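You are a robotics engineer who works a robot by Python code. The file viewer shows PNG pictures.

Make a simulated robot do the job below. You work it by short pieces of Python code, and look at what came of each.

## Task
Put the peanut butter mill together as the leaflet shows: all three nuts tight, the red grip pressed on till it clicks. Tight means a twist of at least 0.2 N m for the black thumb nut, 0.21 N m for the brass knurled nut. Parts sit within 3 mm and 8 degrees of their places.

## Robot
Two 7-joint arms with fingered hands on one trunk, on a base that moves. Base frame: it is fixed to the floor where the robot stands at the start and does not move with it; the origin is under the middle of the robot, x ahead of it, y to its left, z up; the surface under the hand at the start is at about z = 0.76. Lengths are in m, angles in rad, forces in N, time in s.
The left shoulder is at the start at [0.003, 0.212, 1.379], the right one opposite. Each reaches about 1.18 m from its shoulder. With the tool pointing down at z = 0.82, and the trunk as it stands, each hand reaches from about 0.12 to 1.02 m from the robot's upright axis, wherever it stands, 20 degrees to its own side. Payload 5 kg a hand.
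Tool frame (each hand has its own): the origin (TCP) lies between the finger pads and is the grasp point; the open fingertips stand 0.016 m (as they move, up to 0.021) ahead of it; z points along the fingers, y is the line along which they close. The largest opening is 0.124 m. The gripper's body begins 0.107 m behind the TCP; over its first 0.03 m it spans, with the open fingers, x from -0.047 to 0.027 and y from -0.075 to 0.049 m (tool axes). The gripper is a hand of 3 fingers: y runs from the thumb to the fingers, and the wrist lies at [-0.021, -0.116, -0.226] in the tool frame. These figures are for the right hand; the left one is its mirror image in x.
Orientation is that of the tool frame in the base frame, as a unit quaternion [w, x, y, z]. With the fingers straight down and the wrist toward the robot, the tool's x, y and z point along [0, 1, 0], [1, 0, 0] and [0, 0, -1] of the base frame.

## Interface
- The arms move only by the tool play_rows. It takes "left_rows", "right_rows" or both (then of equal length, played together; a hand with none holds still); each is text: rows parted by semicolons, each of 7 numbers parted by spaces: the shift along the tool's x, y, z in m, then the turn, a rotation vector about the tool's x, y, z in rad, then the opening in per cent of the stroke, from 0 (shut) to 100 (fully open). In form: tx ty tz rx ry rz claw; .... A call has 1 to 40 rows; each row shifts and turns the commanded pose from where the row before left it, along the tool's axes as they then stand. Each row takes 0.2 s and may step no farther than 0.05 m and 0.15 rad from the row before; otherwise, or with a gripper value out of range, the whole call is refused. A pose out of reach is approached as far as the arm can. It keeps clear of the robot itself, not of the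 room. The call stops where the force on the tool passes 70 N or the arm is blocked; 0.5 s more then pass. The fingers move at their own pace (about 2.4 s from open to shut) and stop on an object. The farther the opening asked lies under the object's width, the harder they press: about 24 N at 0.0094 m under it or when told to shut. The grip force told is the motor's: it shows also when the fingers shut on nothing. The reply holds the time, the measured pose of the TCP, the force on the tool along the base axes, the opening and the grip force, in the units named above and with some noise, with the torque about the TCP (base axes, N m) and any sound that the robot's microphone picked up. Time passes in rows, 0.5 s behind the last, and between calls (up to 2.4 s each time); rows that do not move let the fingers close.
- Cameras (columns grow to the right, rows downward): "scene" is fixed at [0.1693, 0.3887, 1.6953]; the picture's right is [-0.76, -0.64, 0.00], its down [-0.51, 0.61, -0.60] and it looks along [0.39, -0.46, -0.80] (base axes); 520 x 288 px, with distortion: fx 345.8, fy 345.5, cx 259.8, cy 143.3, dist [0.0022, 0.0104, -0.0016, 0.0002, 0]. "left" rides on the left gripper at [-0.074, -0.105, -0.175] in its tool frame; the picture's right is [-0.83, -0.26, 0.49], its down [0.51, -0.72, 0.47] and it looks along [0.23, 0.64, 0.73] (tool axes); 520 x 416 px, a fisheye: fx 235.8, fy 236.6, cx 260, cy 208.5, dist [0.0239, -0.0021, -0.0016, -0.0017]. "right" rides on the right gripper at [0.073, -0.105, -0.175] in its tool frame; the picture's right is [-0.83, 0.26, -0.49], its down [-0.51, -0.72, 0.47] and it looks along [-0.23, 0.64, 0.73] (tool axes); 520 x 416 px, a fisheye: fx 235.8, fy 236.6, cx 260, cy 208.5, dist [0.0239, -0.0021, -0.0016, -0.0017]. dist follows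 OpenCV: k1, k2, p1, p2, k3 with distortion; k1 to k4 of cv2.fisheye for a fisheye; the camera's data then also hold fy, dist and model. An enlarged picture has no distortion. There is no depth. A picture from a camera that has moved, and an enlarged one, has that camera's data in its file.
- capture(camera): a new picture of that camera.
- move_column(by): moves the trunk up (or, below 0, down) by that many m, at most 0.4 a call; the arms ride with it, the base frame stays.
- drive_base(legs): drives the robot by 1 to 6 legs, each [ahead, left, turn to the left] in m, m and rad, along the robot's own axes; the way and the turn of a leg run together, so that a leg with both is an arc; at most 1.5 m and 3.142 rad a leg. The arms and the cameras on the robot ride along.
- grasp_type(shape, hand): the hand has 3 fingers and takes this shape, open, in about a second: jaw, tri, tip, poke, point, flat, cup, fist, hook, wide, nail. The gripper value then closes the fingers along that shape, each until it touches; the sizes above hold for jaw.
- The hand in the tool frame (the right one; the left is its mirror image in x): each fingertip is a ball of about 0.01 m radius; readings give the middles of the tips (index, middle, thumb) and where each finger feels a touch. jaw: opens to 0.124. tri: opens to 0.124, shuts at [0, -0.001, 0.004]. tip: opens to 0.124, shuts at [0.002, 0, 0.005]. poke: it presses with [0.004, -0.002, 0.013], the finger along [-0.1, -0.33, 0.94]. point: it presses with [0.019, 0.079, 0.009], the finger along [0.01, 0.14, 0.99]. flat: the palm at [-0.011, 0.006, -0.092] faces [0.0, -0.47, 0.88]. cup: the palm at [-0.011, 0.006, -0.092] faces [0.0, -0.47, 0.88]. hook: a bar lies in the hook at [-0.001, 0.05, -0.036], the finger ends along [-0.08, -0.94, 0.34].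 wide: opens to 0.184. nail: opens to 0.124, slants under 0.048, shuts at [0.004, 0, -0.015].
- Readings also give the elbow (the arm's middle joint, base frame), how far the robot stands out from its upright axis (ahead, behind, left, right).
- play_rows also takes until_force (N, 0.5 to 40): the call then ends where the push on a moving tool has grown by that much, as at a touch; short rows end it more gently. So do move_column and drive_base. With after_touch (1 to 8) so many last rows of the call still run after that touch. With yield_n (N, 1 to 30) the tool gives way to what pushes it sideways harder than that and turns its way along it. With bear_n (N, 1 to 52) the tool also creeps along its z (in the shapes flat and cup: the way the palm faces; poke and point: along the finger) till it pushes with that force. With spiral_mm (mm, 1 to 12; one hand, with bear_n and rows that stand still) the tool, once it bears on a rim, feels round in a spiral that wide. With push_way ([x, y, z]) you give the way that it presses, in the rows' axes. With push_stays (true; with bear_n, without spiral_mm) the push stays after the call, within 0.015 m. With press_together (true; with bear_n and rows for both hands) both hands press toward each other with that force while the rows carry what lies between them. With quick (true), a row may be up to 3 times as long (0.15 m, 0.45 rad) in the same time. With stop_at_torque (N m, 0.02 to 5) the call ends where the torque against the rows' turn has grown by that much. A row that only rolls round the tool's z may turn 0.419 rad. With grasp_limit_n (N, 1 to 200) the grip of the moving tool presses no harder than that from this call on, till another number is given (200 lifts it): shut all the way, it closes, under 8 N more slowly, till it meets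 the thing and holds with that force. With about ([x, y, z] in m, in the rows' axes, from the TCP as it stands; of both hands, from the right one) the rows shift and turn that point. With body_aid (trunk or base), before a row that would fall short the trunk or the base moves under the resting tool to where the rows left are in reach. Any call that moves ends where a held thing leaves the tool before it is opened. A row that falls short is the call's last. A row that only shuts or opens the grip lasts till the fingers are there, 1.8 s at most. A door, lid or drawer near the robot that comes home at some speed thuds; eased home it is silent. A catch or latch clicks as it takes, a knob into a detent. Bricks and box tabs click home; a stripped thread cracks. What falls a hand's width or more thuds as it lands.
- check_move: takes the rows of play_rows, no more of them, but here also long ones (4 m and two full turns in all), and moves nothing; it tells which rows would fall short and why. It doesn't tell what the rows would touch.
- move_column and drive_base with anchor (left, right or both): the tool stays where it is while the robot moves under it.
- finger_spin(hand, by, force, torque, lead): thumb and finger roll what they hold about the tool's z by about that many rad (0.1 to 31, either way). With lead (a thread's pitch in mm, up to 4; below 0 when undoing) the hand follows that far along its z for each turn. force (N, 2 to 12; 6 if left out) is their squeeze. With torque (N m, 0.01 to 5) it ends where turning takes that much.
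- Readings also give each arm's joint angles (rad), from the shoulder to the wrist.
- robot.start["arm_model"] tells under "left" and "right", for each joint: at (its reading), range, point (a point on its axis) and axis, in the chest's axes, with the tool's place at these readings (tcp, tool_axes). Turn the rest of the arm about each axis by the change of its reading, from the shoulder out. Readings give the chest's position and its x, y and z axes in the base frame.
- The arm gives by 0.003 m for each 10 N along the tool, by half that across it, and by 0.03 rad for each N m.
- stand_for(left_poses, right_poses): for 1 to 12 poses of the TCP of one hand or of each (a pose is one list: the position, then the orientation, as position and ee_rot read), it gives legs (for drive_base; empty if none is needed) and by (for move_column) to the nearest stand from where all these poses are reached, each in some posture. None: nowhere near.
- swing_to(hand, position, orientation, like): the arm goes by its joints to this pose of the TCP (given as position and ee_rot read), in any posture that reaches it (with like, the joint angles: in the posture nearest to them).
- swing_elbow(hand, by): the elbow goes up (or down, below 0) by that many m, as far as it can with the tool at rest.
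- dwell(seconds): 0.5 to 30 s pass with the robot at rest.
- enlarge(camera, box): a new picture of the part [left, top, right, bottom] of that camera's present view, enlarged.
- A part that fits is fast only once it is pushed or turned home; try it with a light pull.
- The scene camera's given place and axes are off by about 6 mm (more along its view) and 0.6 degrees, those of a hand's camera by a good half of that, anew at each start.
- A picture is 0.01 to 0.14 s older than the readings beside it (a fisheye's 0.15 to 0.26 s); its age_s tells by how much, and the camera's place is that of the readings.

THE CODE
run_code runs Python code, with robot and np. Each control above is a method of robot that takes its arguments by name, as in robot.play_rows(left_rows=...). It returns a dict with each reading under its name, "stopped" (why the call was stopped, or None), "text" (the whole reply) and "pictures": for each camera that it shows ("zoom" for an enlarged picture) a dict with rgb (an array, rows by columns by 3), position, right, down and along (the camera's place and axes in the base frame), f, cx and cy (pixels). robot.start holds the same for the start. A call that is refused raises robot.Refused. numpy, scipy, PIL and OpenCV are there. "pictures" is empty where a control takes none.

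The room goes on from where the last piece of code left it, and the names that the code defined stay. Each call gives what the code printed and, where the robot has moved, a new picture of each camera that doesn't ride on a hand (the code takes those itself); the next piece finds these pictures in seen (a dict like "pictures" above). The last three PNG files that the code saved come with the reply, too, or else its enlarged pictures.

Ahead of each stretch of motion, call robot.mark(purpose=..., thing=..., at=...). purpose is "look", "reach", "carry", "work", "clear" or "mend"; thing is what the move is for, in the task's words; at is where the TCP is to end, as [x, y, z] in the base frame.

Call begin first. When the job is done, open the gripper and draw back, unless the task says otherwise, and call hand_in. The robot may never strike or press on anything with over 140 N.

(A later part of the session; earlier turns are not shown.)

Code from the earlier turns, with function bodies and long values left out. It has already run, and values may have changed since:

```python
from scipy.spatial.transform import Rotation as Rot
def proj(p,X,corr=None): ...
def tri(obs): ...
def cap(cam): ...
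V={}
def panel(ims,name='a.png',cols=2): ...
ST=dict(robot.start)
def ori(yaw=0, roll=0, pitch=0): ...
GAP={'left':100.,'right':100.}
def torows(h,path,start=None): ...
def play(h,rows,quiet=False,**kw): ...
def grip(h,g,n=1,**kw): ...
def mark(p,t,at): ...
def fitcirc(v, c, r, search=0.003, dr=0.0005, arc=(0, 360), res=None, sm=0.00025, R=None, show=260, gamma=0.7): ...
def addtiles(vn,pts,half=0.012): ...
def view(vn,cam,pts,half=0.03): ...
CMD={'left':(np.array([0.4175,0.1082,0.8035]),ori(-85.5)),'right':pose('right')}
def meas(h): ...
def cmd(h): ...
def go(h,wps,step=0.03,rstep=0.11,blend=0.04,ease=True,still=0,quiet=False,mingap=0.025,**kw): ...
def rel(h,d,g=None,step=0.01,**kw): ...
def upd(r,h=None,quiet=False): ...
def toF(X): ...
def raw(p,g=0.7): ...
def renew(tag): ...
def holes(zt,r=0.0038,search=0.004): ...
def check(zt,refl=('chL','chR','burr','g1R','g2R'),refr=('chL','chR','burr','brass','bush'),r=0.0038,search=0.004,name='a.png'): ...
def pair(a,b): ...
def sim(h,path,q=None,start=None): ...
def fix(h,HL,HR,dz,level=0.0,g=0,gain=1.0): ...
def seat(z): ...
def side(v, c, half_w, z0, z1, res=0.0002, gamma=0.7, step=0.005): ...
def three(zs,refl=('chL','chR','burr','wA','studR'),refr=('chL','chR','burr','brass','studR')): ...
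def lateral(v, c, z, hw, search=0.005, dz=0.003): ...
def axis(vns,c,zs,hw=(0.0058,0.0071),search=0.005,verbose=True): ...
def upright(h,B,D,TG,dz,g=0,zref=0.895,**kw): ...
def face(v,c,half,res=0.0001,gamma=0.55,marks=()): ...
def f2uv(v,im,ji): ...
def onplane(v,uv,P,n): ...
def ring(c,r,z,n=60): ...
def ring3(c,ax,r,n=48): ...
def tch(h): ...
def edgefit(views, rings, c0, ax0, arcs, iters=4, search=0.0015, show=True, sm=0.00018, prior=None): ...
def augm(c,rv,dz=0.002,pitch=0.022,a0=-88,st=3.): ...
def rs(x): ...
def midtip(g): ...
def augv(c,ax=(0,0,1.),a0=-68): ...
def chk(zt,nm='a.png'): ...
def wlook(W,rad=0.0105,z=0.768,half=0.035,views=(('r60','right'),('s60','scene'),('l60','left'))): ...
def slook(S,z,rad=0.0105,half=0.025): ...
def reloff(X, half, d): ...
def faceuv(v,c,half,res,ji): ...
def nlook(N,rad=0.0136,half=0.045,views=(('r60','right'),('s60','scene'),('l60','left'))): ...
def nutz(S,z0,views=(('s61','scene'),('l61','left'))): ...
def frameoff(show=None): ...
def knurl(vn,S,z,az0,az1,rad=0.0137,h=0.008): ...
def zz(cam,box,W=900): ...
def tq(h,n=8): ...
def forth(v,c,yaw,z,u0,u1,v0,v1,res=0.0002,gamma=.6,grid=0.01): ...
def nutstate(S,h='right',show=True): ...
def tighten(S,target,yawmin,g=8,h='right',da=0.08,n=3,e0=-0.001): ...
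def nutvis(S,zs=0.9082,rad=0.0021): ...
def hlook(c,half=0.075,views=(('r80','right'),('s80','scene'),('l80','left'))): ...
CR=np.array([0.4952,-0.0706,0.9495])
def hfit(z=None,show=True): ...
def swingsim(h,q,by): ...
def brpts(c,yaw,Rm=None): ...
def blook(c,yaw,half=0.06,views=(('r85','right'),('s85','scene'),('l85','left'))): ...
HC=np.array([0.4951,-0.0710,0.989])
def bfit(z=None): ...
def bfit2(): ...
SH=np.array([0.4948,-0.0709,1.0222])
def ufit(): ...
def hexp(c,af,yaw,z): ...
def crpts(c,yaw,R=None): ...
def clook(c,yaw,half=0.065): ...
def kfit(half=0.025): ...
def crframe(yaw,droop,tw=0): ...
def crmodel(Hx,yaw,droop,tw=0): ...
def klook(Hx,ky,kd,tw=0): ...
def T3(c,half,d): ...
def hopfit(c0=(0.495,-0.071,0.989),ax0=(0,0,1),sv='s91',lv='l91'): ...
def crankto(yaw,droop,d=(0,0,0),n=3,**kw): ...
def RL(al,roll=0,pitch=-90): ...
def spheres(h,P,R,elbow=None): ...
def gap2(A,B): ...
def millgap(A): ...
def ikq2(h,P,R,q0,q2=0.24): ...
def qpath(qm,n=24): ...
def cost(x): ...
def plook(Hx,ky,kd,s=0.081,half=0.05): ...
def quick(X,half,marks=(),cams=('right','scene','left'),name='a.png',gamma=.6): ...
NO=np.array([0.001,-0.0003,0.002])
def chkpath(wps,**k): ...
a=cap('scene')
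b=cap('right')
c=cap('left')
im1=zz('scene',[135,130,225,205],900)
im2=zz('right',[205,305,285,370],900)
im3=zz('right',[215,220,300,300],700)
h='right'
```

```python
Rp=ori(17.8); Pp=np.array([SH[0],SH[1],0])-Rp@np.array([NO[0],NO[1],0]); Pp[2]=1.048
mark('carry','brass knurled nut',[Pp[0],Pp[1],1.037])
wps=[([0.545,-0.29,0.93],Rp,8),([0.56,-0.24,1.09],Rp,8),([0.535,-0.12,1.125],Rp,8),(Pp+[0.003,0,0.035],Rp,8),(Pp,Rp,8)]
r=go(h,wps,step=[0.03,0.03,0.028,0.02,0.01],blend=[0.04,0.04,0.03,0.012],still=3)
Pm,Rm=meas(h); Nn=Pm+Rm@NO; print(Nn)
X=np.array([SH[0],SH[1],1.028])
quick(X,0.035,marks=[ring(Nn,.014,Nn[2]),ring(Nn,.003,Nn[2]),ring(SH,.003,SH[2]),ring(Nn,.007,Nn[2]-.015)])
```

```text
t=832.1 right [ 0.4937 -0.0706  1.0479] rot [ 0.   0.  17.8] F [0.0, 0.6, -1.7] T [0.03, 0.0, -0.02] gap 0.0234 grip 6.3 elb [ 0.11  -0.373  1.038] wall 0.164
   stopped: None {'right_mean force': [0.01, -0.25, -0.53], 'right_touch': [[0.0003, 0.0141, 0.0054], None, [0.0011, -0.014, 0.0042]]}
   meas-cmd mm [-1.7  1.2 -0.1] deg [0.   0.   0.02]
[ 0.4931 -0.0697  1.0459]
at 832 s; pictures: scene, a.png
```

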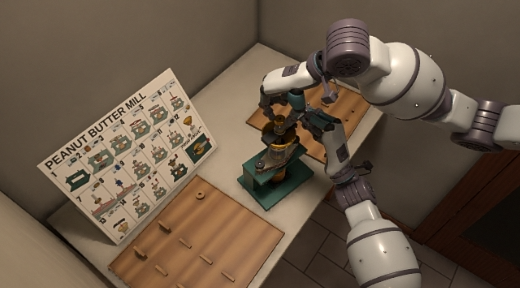

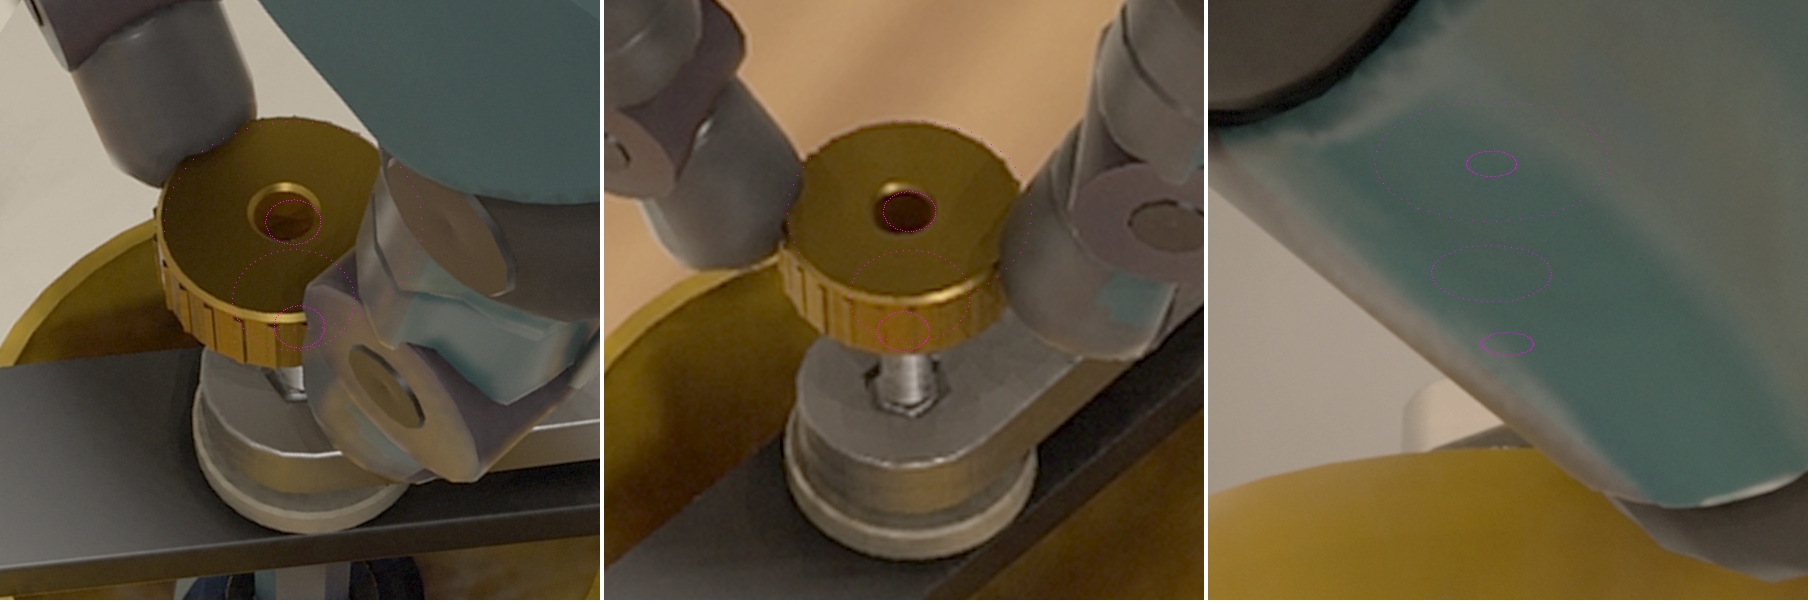

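```python
X=np.array([SH[0],SH[1],1.02])
ims=[]
for vn,cam in (('rq','right'),('sq','scene')):
    view(vn,cam,[X],0.04); addtiles(vn,[Nn,[SH[0],SH[1],1.005]],0.02)
    ims.append(side(V[vn],SH,0.025,0.975,1.07,res=0.0001,gamma=.55))
panel(ims,'a.png',2)
```

```text
at 832 s; pictures: a.png
```

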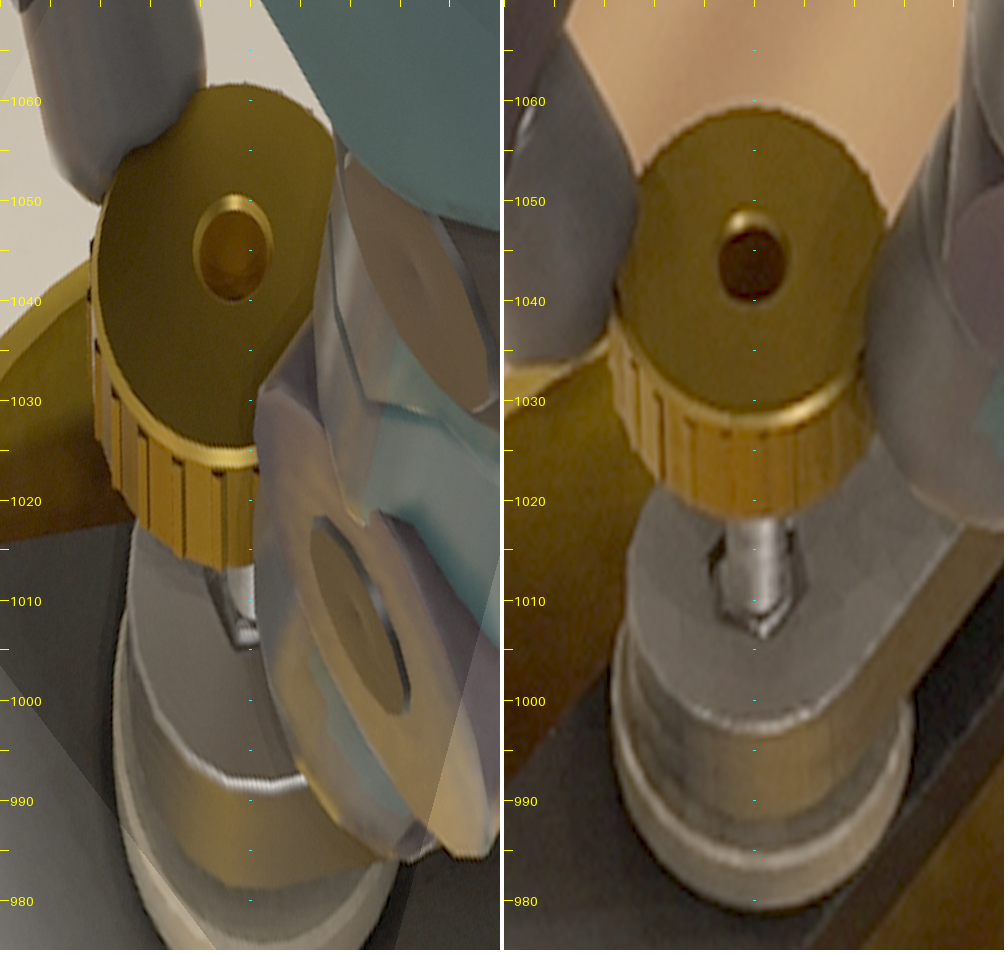

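```python
def sidelook(c,z0=0.985,z1=1.06,hw=0.022,views=(('rq','right'),('sq','scene')),res=0.0001,pts=None,gamma=.55):
    ims=[]; X=np.array([c[0],c[1],(z0+z1)/2])
    for vn,cam in views:
        view(vn,cam,[X],max(0.04,(z1-z0)/2)); addtiles(vn,pts or [X+[0,0,.012],X-[0,0,.012]],0.02)
        ims.append(side(V[vn],c,hw,z0,z1,res=res,gamma=gamma))
    panel(ims,'a.png',len(ims))
r=rel(h,[0.0012,-0.0018,-0.0058],step=0.003,still=3)
sidelook(SH,0.975,1.065,0.025)
```

```text
t=833.6 right [ 0.4935 -0.0725  1.0428] rot [ 0.   0.  17.8] F [0.3, 0.0, -0.5] T [0.02, 0.01, 0.01] gap 0.024 grip 5.8 elb [ 0.104 -0.373  1.037] wall 0.163
   stopped: None {'right_mean force': [-0.15, 0.28, -0.52], 'right_touch': [[0.0011, 0.0141, 0.0041], None, [0.0, -0.0127, 0.0035]]}
   meas-cmd mm [-3.1  1.1  0.6] deg [0.   0.   0.02]
at 834 s; pictures: scene, a.png
```

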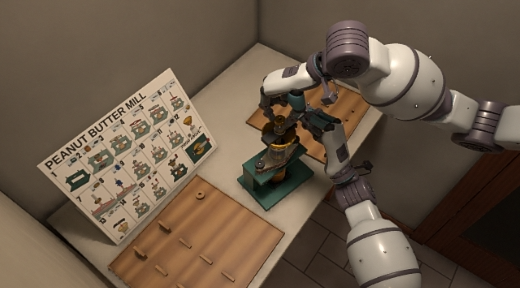

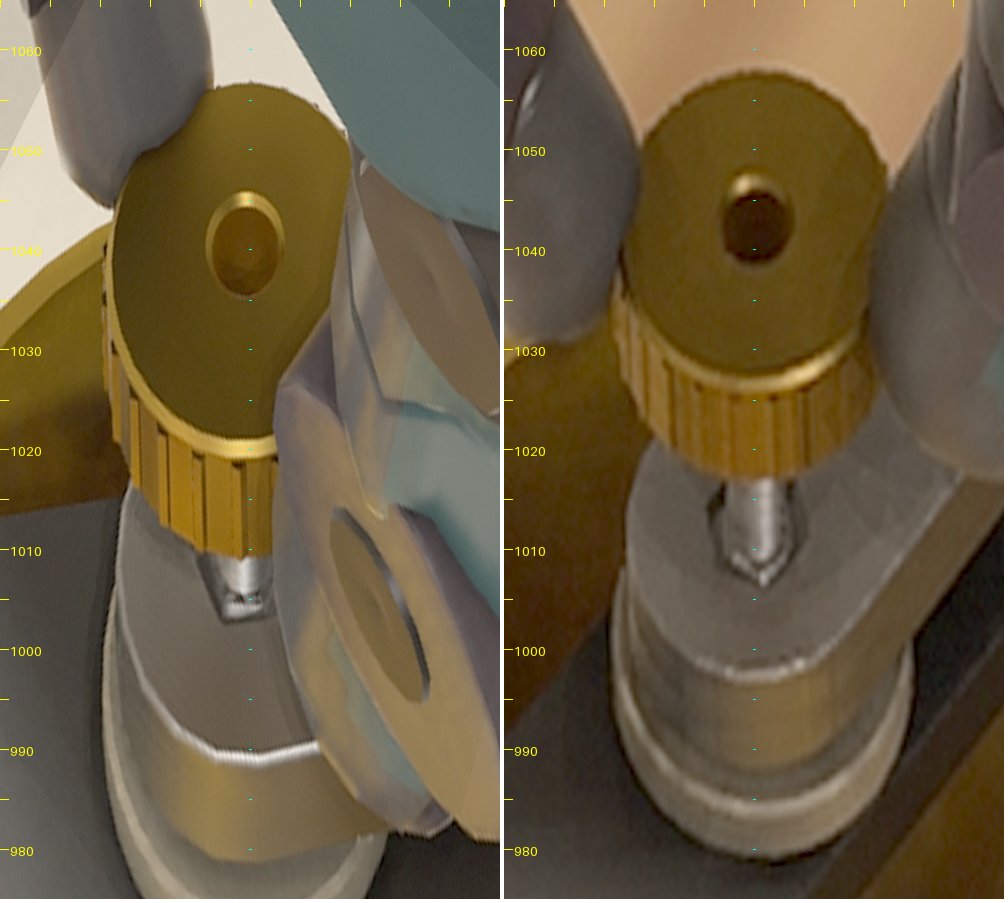

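```python
P0=cmd(h)[0]
r=go(h,[(P0+[0.0005,-0.0001,-0.002],None,8),(P0+[0.0005,-0.0001,-0.011],None,8)],step=0.001,ease=False,blend=0,until_force=1.8)
print(ST['left_contact_force'],ST['left_position'])
sidelook(SH,0.975,1.065,0.025)
```

```text
t=836.4 right [ 0.4961 -0.0728  1.0318] rot [ 0.   0.  17.8] F [-0.3, 0.2, -0.7] T [-0.01, 0.01, 0.0] gap 0.0238 grip 6.3 elb [ 0.098 -0.373  1.034] wall 0.162
   stopped: None {'right_touch': [[0.0004, 0.0132, 0.0048], None, [0.0006, -0.0149, 0.0034]]}
   meas-cmd mm [-1.   0.9  0.6] deg [0.   0.   0.02]
[-0.6, 1.0, -0.9] [0.4777, -0.1487, 1.0083]
at 836 s; pictures: scene, a.png
```

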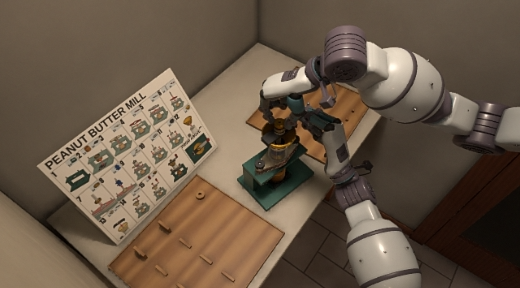

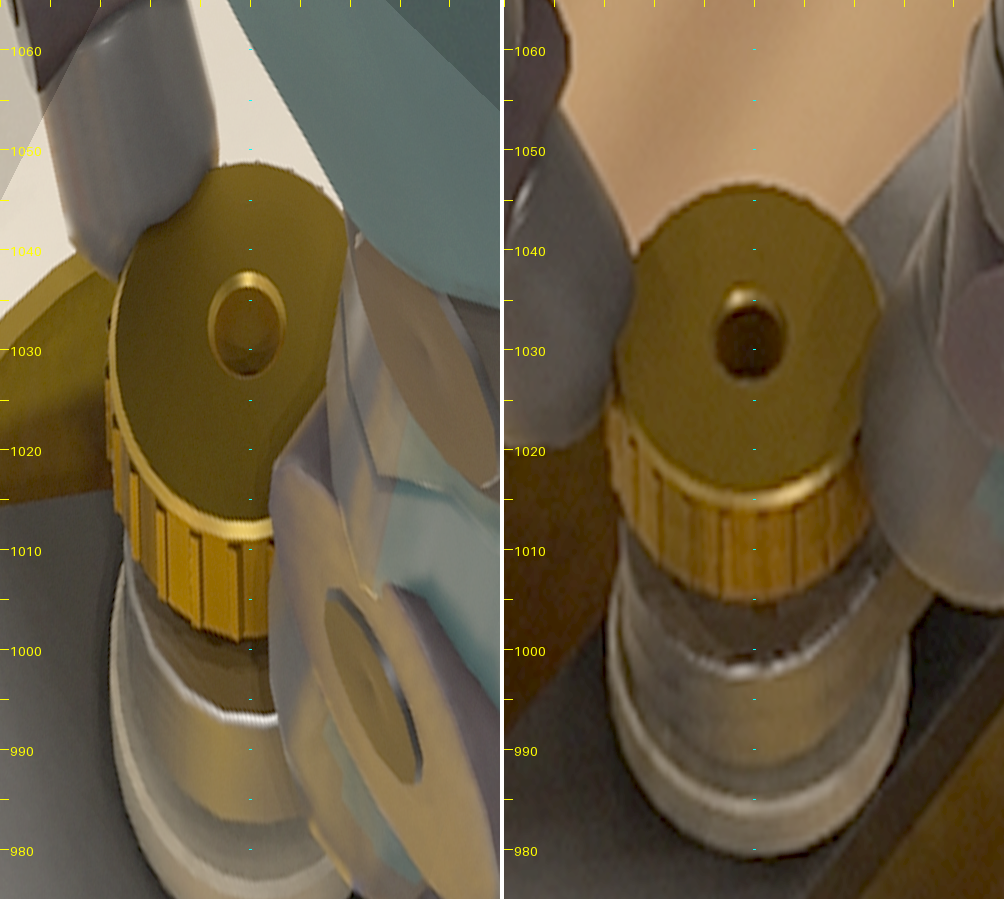

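```python
P0=cmd(h)[0]
r=go(h,[(P0+[0,0,-0.006],None,8)],step=0.00075,ease=False,blend=0,until_force=1.8)
print(ST['left_contact_force'],ST['left_position'])
sidelook(SH,0.975,1.065,0.025)
```

```text
t=837.7 right [ 0.4961 -0.0728  1.0316] rot [ 0.   0.  17.8] F [0.4, 0.4, 0.6] T [0.02, -0.01, 0.0] gap 0.0231 grip 5.9 elb [ 0.098 -0.373  1.034] wall 0.162
   stopped: stopped in row 4 (right hand): the force on the tool changed by as much as was asked; the commanded pose now lies on the row's line, as far along as the tool got {'right_touch': [[0.0007, 0.0136, 0.0053], None, [-0.0003, -0.0132, 0.0046]]}
   meas-cmd mm [-1.   0.9  0.4] deg [0.   0.   0.02]
[-0.3, 0.7, -0.7] [0.4775, -0.1488, 1.0082]
at 838 s; pictures: scene, a.png
```

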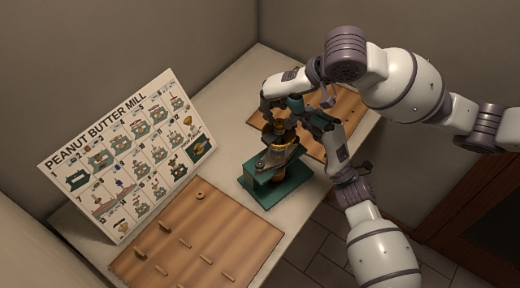

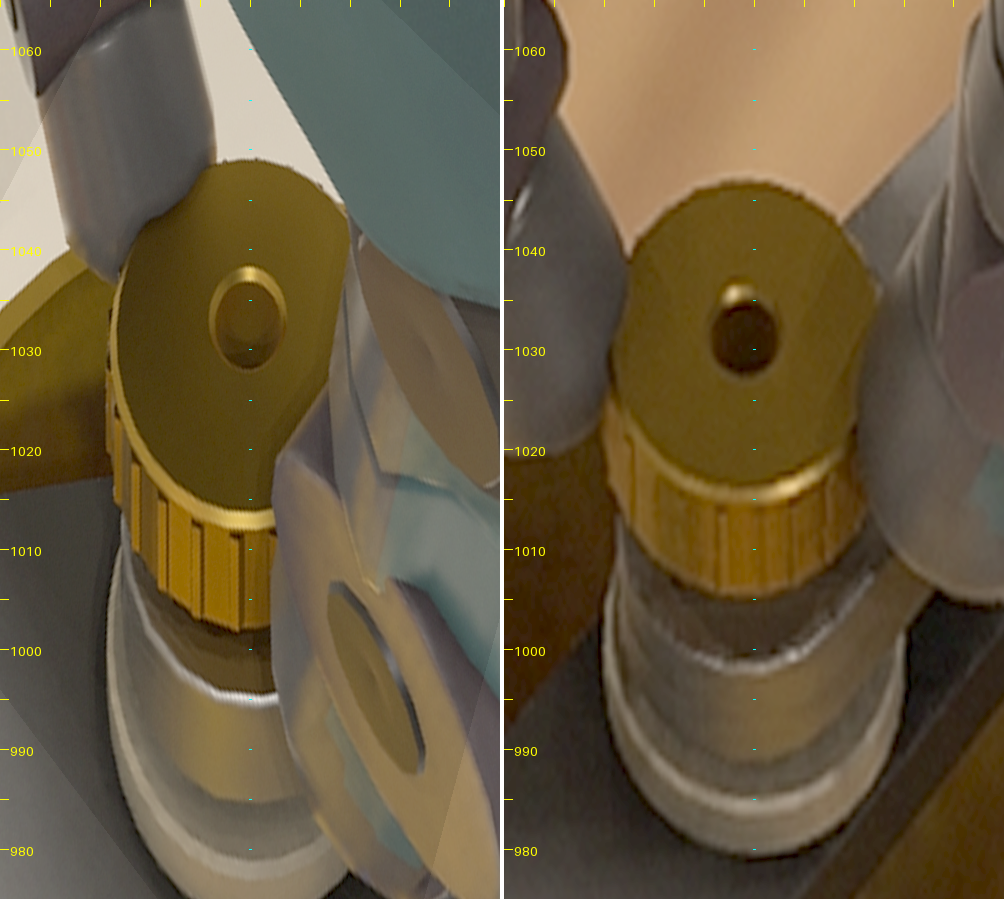

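```python
mark('work','brass knurled nut',[0.496,-0.0728,1.027])
r=robot.finger_spin(hand='right',by=6.3,force=6,torque=0.08,lead=1.0); upd(r,h); print(r['text'][-700:])
print(ST['left_contact_force'],ST['left_position'])
sidelook(SH,0.975,1.065,0.025)
```

```text
t=858.2 right [ 0.4954 -0.0724  1.0316] rot [ 0.   0.  17.8] F [-0.4, -1.2, -0.5] T [0.0, 0.0, 0.03] gap 0.0239 grip 0.0 elb [ 0.098 -0.373  1.034] wall 0.162
   stopped: None {'fingers rolled': 6.318, 'strokes': 10}
ight_ee_rot: [0.0, 0.589, 0.808, 0.0]
right_contact_force: [-0.4, -1.2, -0.5]
right_ft_torque: [0.0, 0.0, 0.03]
right_finger_gap: 0.0239
right_grasp_force: 0.0
right_shape: tip
right_fingertips: [[0.0103, 0.0229, 0.0054], [-0.0126, -0.0037, -0.0602], [-0.0096, -0.0241, 0.0039]]
right_joint angles: [0.764, 0.36, -0.559, 1.857, 0.466, -1.567, 0.374]
right_elbow: [0.0985, -0.3733, 1.0343]
trunk travel left (down, up): [-0.563, 0.001]
robot x, y, heading: [-0.2028, -0.0152, 0.001]
stands out: [0.755, 0.26, 0.289, 0.45]
chest position: [-0.2165, -0.0148, 1.3802]
chest axes: [[0.9927, 0.0009, -0.1203], [-0.0009, 1.0, 0.0], [0.1203, 0.0001, 0.9927]]
stops so far: 1
fingers rolled: 6.318
strokes: 10
[0.8, 0.2, -1.3] [0.4775, -0.1489, 1.0084]
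at 858 s; pictures: scene, a.png
```

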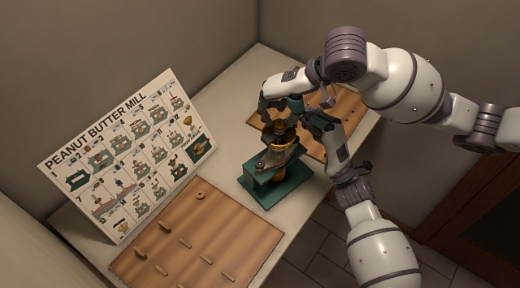

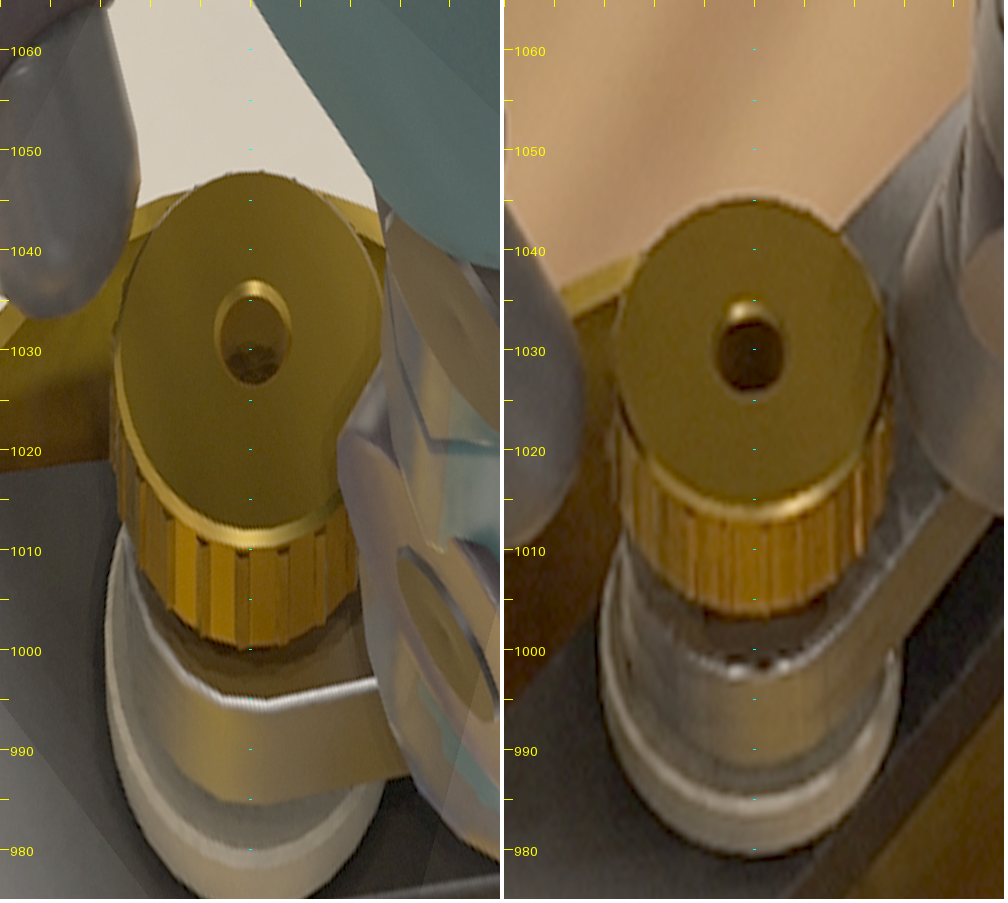

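```python
r=robot.finger_spin(hand='right',by=17,force=6,torque=0.08,lead=1.0); upd(r,h); print(r['text'][:300])
print(ST['left_contact_force'],ST['left_position'],ST['right_fingertips'])
sidelook(SH,0.975,1.065,0.025)
```

```text
t=886.6 right [ 0.4951 -0.0715  1.0293] rot [ 0.   0.  17.8] F [-0.4, -0.6, 0.6] T [0.01, -0.01, 0.01] gap 0.0316 grip 0.0 elb [ 0.099 -0.377  1.033] wall 0.159
   stopped: the twist at the wrist rose to the torque asked for {'right_mean force': [-0.45, -0.26, 0.68], 'fingers rolled': 9.442, 'strokes': 13}
t: 886.6
left_position: [0.4775, -0.1487, 1.0084]
left_ee_rot: [0.533, 0.533, 0.466, 0.463]
left_contact_force: [-0.6, -0.9, -1.0]
left_mean force: [0.15, 0.22, -1.21]
left_ft_torque: [0.02, -0.01, 0.01]
left_finger_gap: 0.0017
left_grasp_force: 5.6
left_shape: tip
left_fingertips: [[-0.0034, 0.0082
[-0.6, -0.9, -1.0] [0.4775, -0.1487, 1.0084] [[0.0023, 0.0275, 0.0041], [-0.0115, -0.0029, -0.0617], [0.0003, -0.0259, 0.0043]]
at 887 s; pictures: scene, a.png
```

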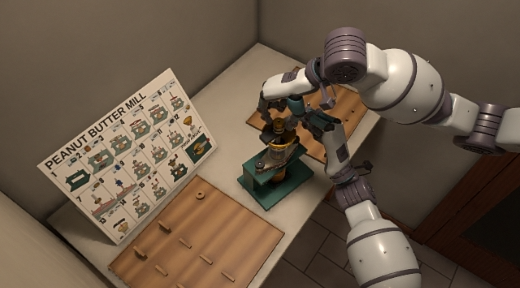

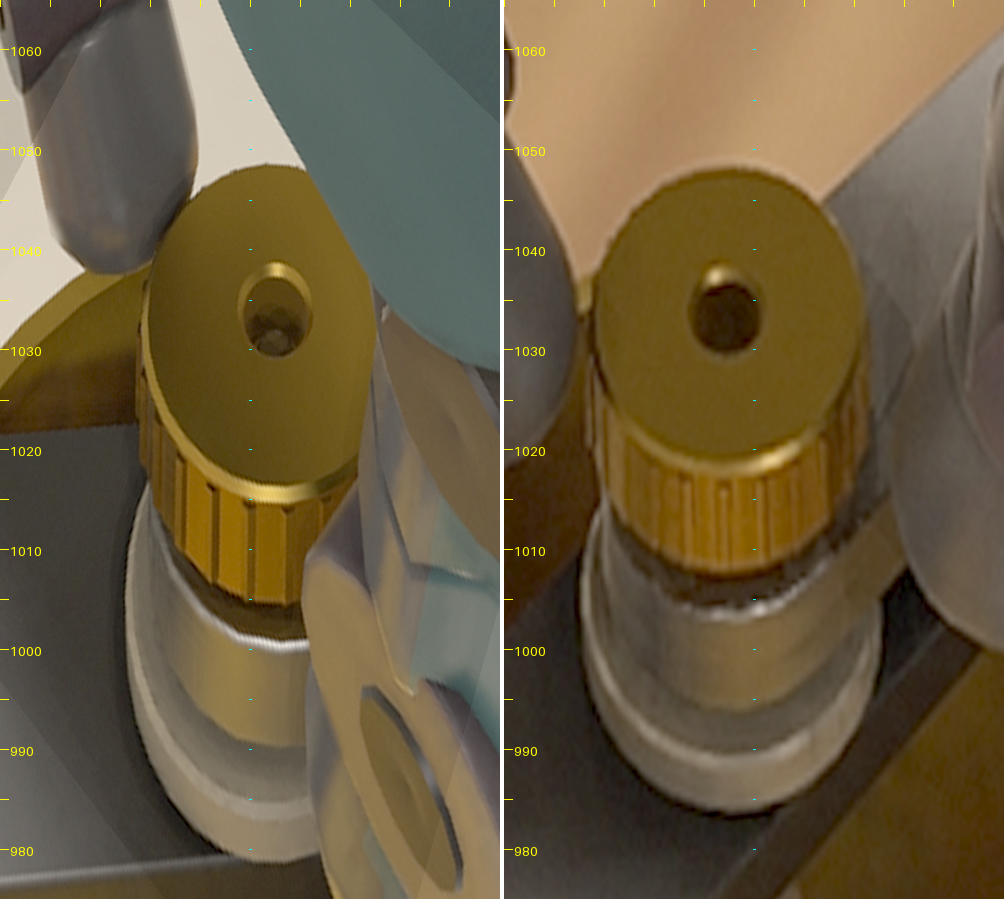

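```python
print(ST['left_fingertips'],ST.get('left_touch'))
X=np.array([0.495,-0.071,0.975])
quick(X,0.075,marks=[ring(HC,.045,HC[2]),ring(CR,.026,CR[2]),ring(SH,.015,1.0005)])
```

```text
[[-0.0034, 0.0082, 0.0046], [0.011, -0.003, -0.07], [-0.0014, -0.014, 0.0034]] [[-0.0029, 0.002, 0.0047], None, [-0.0008, -0.0071, 0.0035]]
at 887 s; pictures: a.png
```

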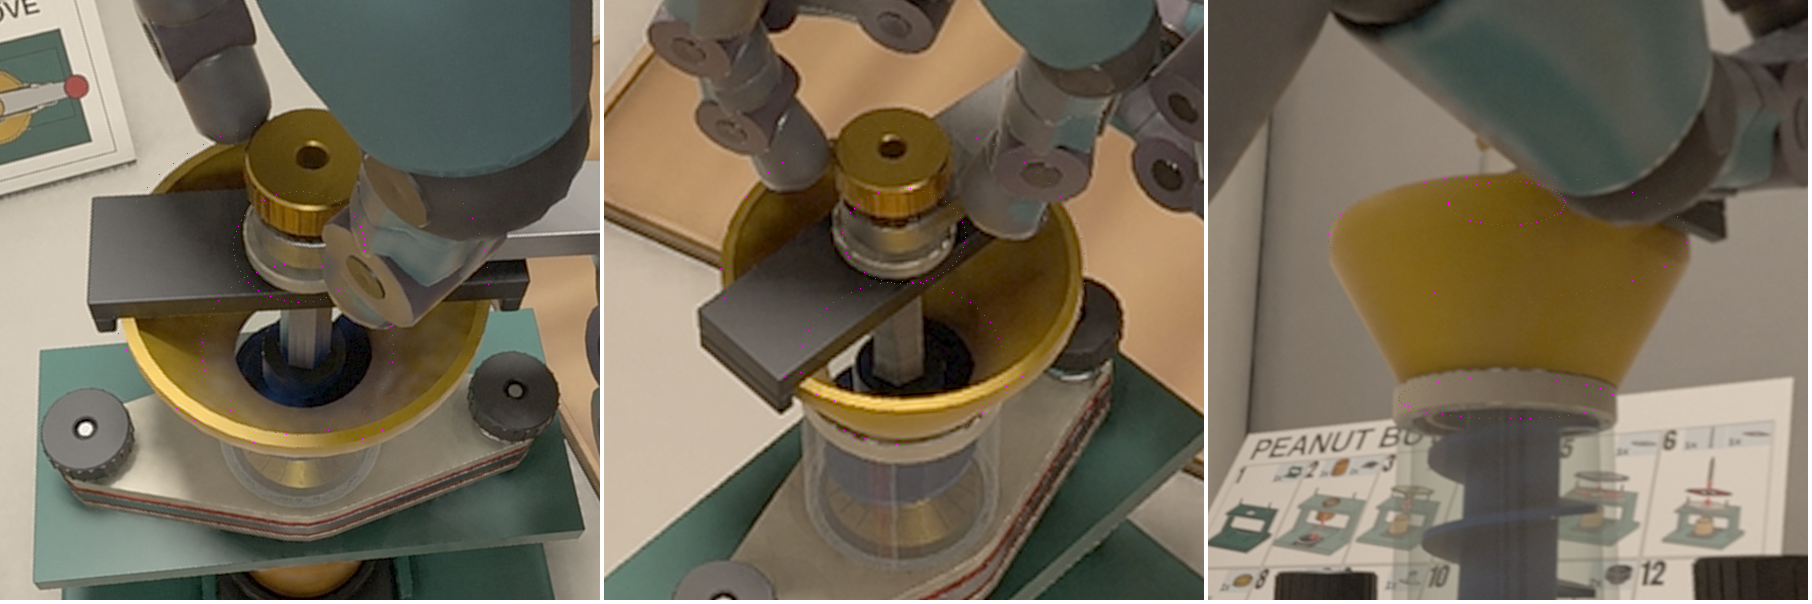

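```python
Nt=np.array([0.4985,-0.0725,1.029])
def bnut(Nt,show=True):
    o=[];ims=[]
    for vn,cam in (('rq','right'),('sq','scene')):
        view(vn,cam,[Nt],0.02); cc,r_,im=fitcirc(V[vn],Nt,0.0037,search=0.005,dr=0.0002,show=300); o.append(cc); ims.append(im)
    X,res=tri([(V[vn],proj(V[vn],c)) for vn,c in zip(('rq','sq'),o)])
    Pm,Rm=meas('right'); nt=Rm.T@(o[0]-Pm)
    print('right',o[0].round(4),'scene',o[1].round(4),'tri',X.round(4),np.round(res,4),'in tool',(nt*1000).round(1))
    if show: panel(ims,'b.png',2)
    return o,nt
o,nt=bnut(Nt)
AL=spheres('left',*meas('left'),np.array(ST['left_elbow']))
for yw in (45,40,35,30,20,0,-10,-20):
    print(yw,gap2(spheres(h,np.array([0.496,-0.073,1.029]),ori(yw),np.array(ST['right_elbow'])),AL))
print(robot.check_move(right_rows='0 0 0 0 0 0.65 25')['text'][:600])
```

```text
right [ 0.4974 -0.0743  1.029 ] scene [ 0.4991 -0.0721  1.029 ] tri [ 0.5013 -0.0754  1.0241] [0.0002 0.0002] in tool [-3.4  1.3  0.3]
45 (0.016, array([ 0.465, -0.104,  1.075]), array([ 0.426, -0.121,  1.056]))
40 (0.015, array([ 0.462, -0.102,  1.075]), array([ 0.426, -0.121,  1.056]))
35 (0.014, array([ 0.46 , -0.099,  1.075]), array([ 0.426, -0.121,  1.056]))
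30 (0.015, array([ 0.457, -0.095,  1.075]), array([ 0.426, -0.121,  1.056]))
20 (0.017, array([ 0.454, -0.088,  1.075]), array([ 0.426, -0.121,  1.056]))
0 (0.027, array([ 0.452, -0.073,  1.075]), array([ 0.426, -0.121,  1.056]))
-10 (0.034, array([ 0.456, -0.066,  1.066]), array([ 0.426, -0.121,  1.056]))
-20 (0.041, array([ 0.457, -0.059,  1.066]), array([ 0.426, -0.121,  1.056]))
every row is in reach
right fingertips at the last pose, as now bent (base frame): [[0.521, -0.081, 1.024], [0.488, -0.084, 1.091], [0.47, -0.065, 1.025]]
at 887 s; pictures: scene, b.png
```

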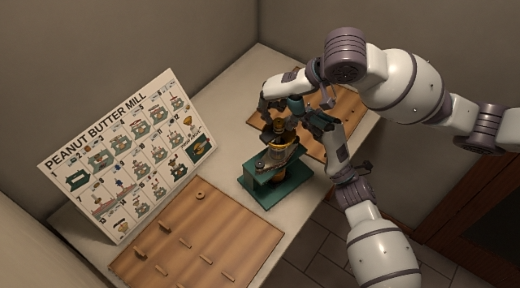

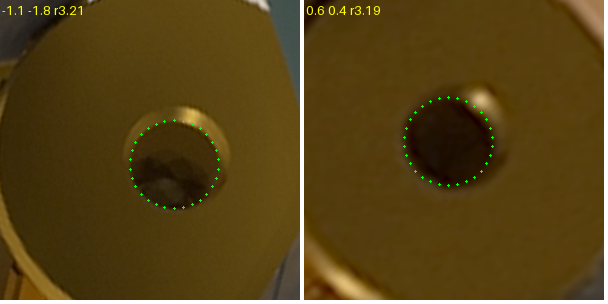

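```python
r=grip('left',0,grasp_limit_n=12); tch('left')
Sn=np.array([0.4980,-0.0739,1.029])
Pm,Rm=meas(h); CMD[h]=(Pm,ori(17.8)); GAP[h]=26.0
Rt=ori(50); Pt=Sn-Rt@np.array([0.003,-0.0006,0]); Pt[2]=1.0293
chkpath([(Pt,Rt,28)],step=0.004,rstep=0.12)
r=go(h,[(Pt,Rt,28)],step=0.004,rstep=0.12,still=2,until_force=4)
print(ST['left_contact_force'],ST['right_fingertips'])
o,nt=bnut(Nt)
quick(np.array([0.48,-0.085,1.035]),0.07,cams=('right','scene'))
```

```text
t=887.2 left [ 0.4775 -0.1488  1.0082] rot [ -6.4 -89.6  -5.9] F [0.3, 0.5, -1.3] T [-0.03, 0.0, 0.02] gap 0.0028 grip 12.1 elb [-0.096  0.172  0.913] wall 0.167
   stopped: None {'left_mean force': [0.14, -0.26, -1.66], 'left_touch': [[-0.0031, 0.0023, 0.0039], None, [-0.0009, -0.007, 0.0035]]}
tips [[-0.0046, 0.0065, 0.0047], [0.011, -0.003, -0.07], [-0.0012, -0.0142, 0.0034]] rel [[1.5, -4.2, -0.8], None, [0.3, 7.2, 0.1]]
  sim: rows 7 elbow gap 0.132 wrist gap 0.359 joint margin 0.46 end elbow [ 0.115 -0.406  1.06 ] q [ 0.83  0.42 -0.55  1.73  0.9  -1.45 -0.18]
[(0.018, 0.016), (0.016, 0.016), (0.016, 0.016), (0.016, 0.016), (0.018, 0.016), (0.02, 0.016), (0.021, 0.016)]
t=889.2 right [ 0.5019 -0.077   1.0284] rot [ 0.3  0.  50.2] F [0.6, -0.6, 0.3] T [0.0, -0.03, 0.02] gap 0.0334 grip 0.2 elb [ 0.115 -0.404  1.061] wall 0.135
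   stopped: None {'right_mean force': [-0.07, -0.23, 0.21]}
   meas-cmd mm [ 1.2 -1.6 -0.9] deg [0.29 0.14 0.23]
[-0.3, 0.2, -1.9] [[0.0013, 0.0271, 0.0049], [-0.0127, -0.0029, -0.0572], [-0.0005, -0.0284, 0.0046]]
right [ 0.4979 -0.0749  1.029 ] scene [ 0.4992 -0.0732  1.029 ] tri [ 0.4998 -0.0745  1.0269] [0.0004 0.0004] in tool [ 4.4 -0.9 -0.6]
at 889 s; pictures: scene, b.png, a.png
```

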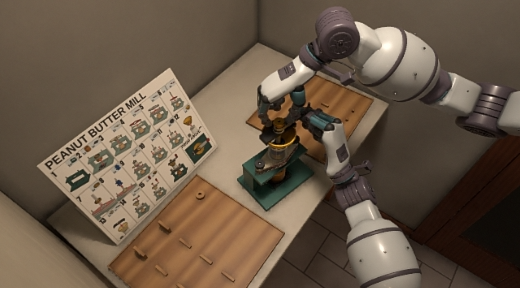

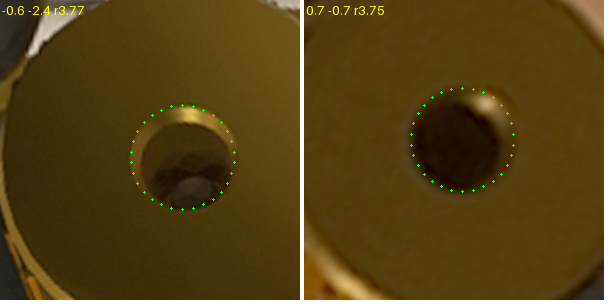

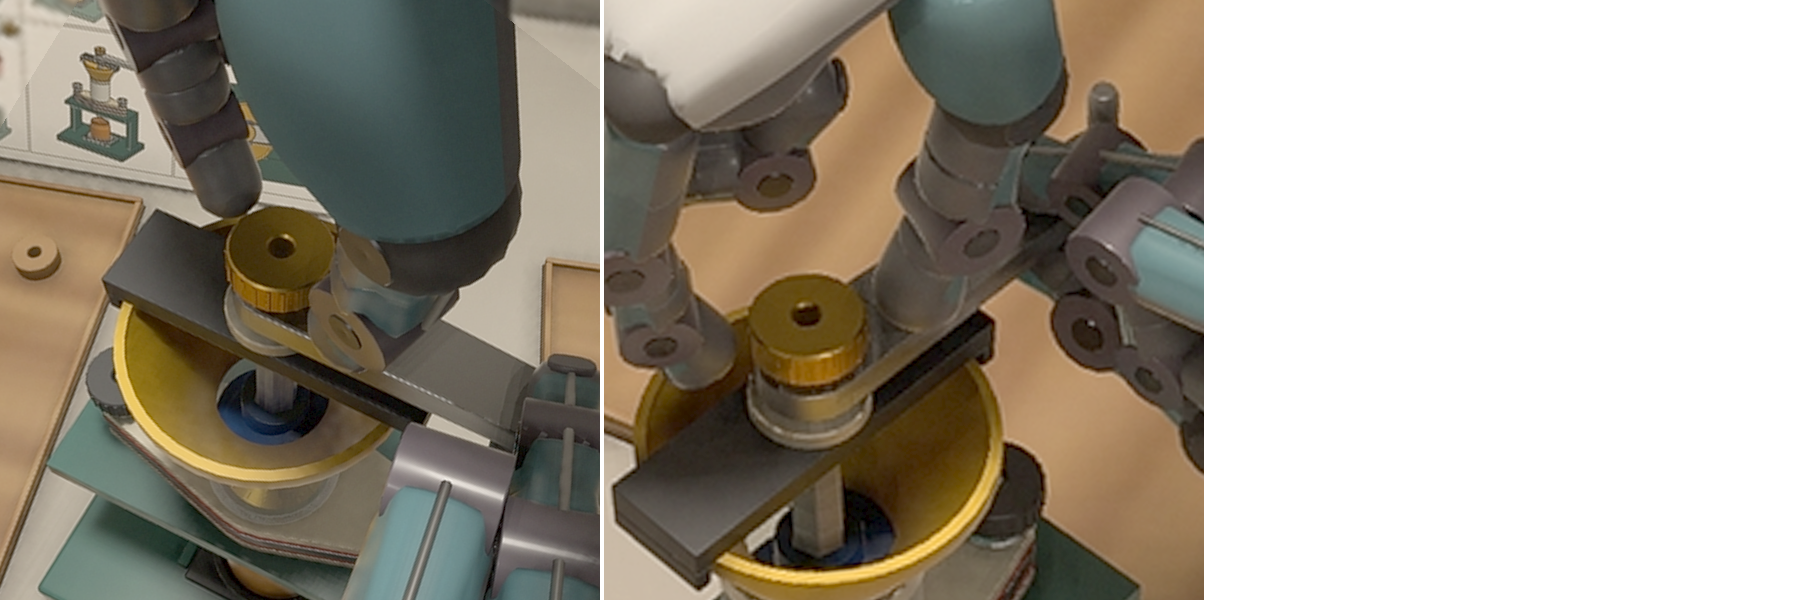

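```python
r=play(h,['0.0012 0 0 0 0 0 26','0.001 0 0 0 0 0 23','0 0 0 0 0 0 5.5','0 0 0 0 0 0 5.5','0 0 0 0 0 0 5.5'],grasp_limit_n=40)
P,R=cmd(h); CMD[h]=(P+R@np.array([0.0022,0,0]),R)
tch(h)
def bstate(show=True):
    global Nt
    Pm,Rm=meas(h); g=Pm+Rm@np.array([0.002,0,0]); g[2]=1.029
    view('rq','right',[g],0.02); c1,r_,im1=fitcirc(V['rq'],g,0.00375,search=0.006,dr=0.0,show=300)
    view('sq','scene',[g],0.02); c2,r_,im2=fitcirc(V['sq'],g,0.00375,search=0.006,dr=0.0,show=300)
    nt=Rm.T@(c1-Pm); ft=np.array(ST[h+'_fingertips']); tx=(ft[0]+ft[2])/2
    Fw=np.array(ST.get(h+'_mean force',ST[h+'_contact_force'])); Tz=ST[h+'_ft_torque'][2]+np.cross(Pm-c1,Fw)[2]
    FL=np.array(ST.get('left_mean force',ST['left_contact_force'])); PL=meas('left')[0]
    TL=ST['left_ft_torque'][2]+np.cross(PL-c2,FL)[2]
    yaw=np.degrees(np.arctan2(Rm[1,1],Rm[0,1]))
    print('yaw %.1f z %.4f'%(yaw,Pm[2]),'nut r',c1[:2].round(4),'s',c2[:2].round(4),'tool',(nt[:2]*1000).round(1),'idx',(ft[0]*1000).round(1),'th',(ft[2]*1000).round(1),'e %.1f'%((tx[0]-nt[0])*1000))
    print('   F',Fw.round(1),'tool',(Rm.T@Fw).round(1),'Tz %.3f'%Tz,'| left F',FL.round(1),'TL %.3f'%TL,'gap',ST[h+'_finger_gap'],'grip',ST[h+'_grasp_force'],'Lgap',ST['left_finger_gap'])
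    X=np.array([c2[0],c2[1],1.015]); ims=[]
    if show:
        for vn in('rq','sq'):
            addtiles(vn,[X],0.06); ims.append(face(V[vn],X,0.055,res=0.055/300,gamma=.6))
        view('lq','left',[[0.495,-0.085,0.98]],0.07); ims.append(face(V['lq'],[0.495,-0.085,0.98],0.07,res=0.07/300,gamma=.6))
        panel(ims+[im1,im2],'a.png',3)
    return nt,c2,Tz,TL,yaw
s_=bstate()
```

```text
t=890.9 right [ 0.4993 -0.0757  1.029 ] rot [ 0.3 -0.1 50.1] F [0.3, -0.7, 0.1] T [0.0, -0.01, -0.04] gap 0.025 grip 23.3 elb [ 0.114 -0.406  1.061] wall 0.132
   stopped: None {'right_mean force': [-0.09, -0.25, 0.09], 'right_touch': [[0.0009, 0.0147, 0.0039], None, [-0.0017, -0.0135, 0.0027]]}
tips [[0.0017, 0.0213, 0.0032], [-0.012, -0.004, -0.068], [-0.0003, -0.0201, 0.0022]] rel [[-0.8, -6.6, 0.7], None, [-1.4, 6.6, 0.5]]
yaw 50.1 z 1.0290 nut r [ 0.4979 -0.0744] s [ 0.4999 -0.0728] tool [2.  0.1] idx [ 1.7 21.3  3.2] th [ -0.3 -20.1   2.2] e -1.3
   F [-0.1 -0.2  0.1] tool [-0.1 -0.2 -0.1] Tz -0.040 | left F [ 0.5  0.5 -1.2] TL 0.006 gap 0.025 grip 23.3 Lgap 0.0026
at 891 s; pictures: scene, a.png
```

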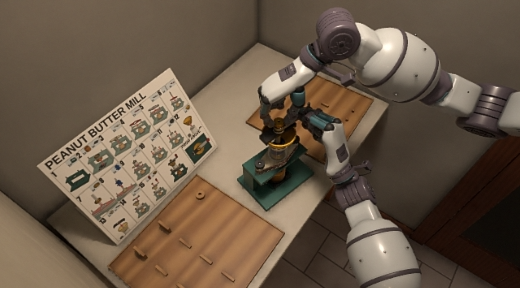

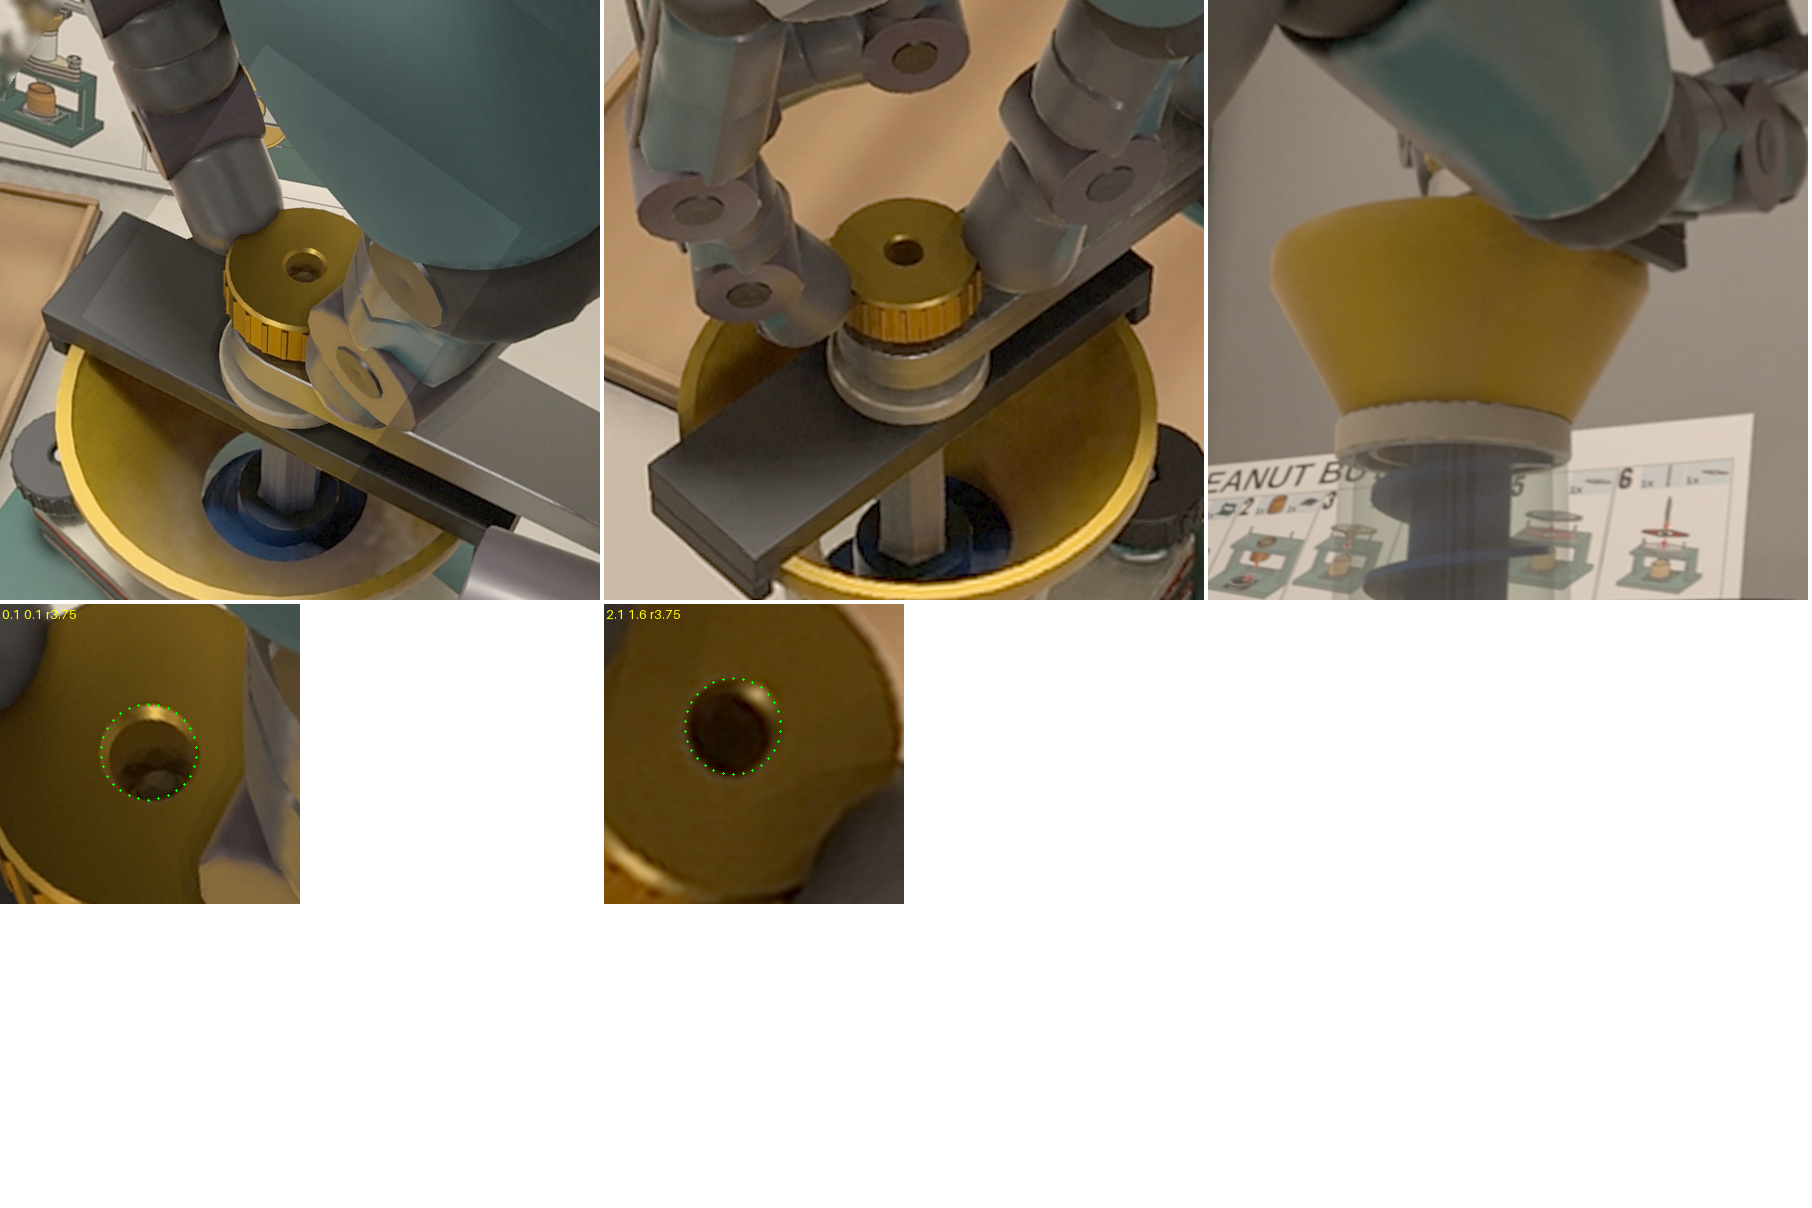

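```python
def bturn(dy,shift=(0,0,0),n=3,a=(0.002,0,0),still=2):
    P,R=cmd(h); a=np.array(a); C=P+R@a; path=[]
    for i in range(1,n+1):
        Ri=Rot.from_euler('z',-dy*i/n,degrees=True).as_matrix()@R
        path.append((C+np.array(shift)*i/n-Ri@a,Ri,5.5))
    path+=[path[-1]]*still
    r=play(h,torows(h,path,(P,R)),True); CMD[h]=(path[-1][0],path[-1][1])
    if r.get('stopped'): print(r['stopped'])
    return r
r=bturn(14,(-0.0052,0.0009,0),n=5)
s_=bstate()
```

```text
yaw 36.2 z 1.0284 nut r [ 0.4947 -0.074 ] s [ 0.4967 -0.0728] tool [-0.  -0.7] idx [ 1.7 21.3  3.2] th [ -3.7 -20.3   2.8] e -1.0
   F [2.5 1.7 0.1] tool [-0.1  3.  -0.1] Tz 0.170 | left F [-2.1 -0.9 -1.8] TL -0.136 gap 0.0243 grip 23.7 Lgap 0.0026
at 892 s; pictures: scene, a.png
```

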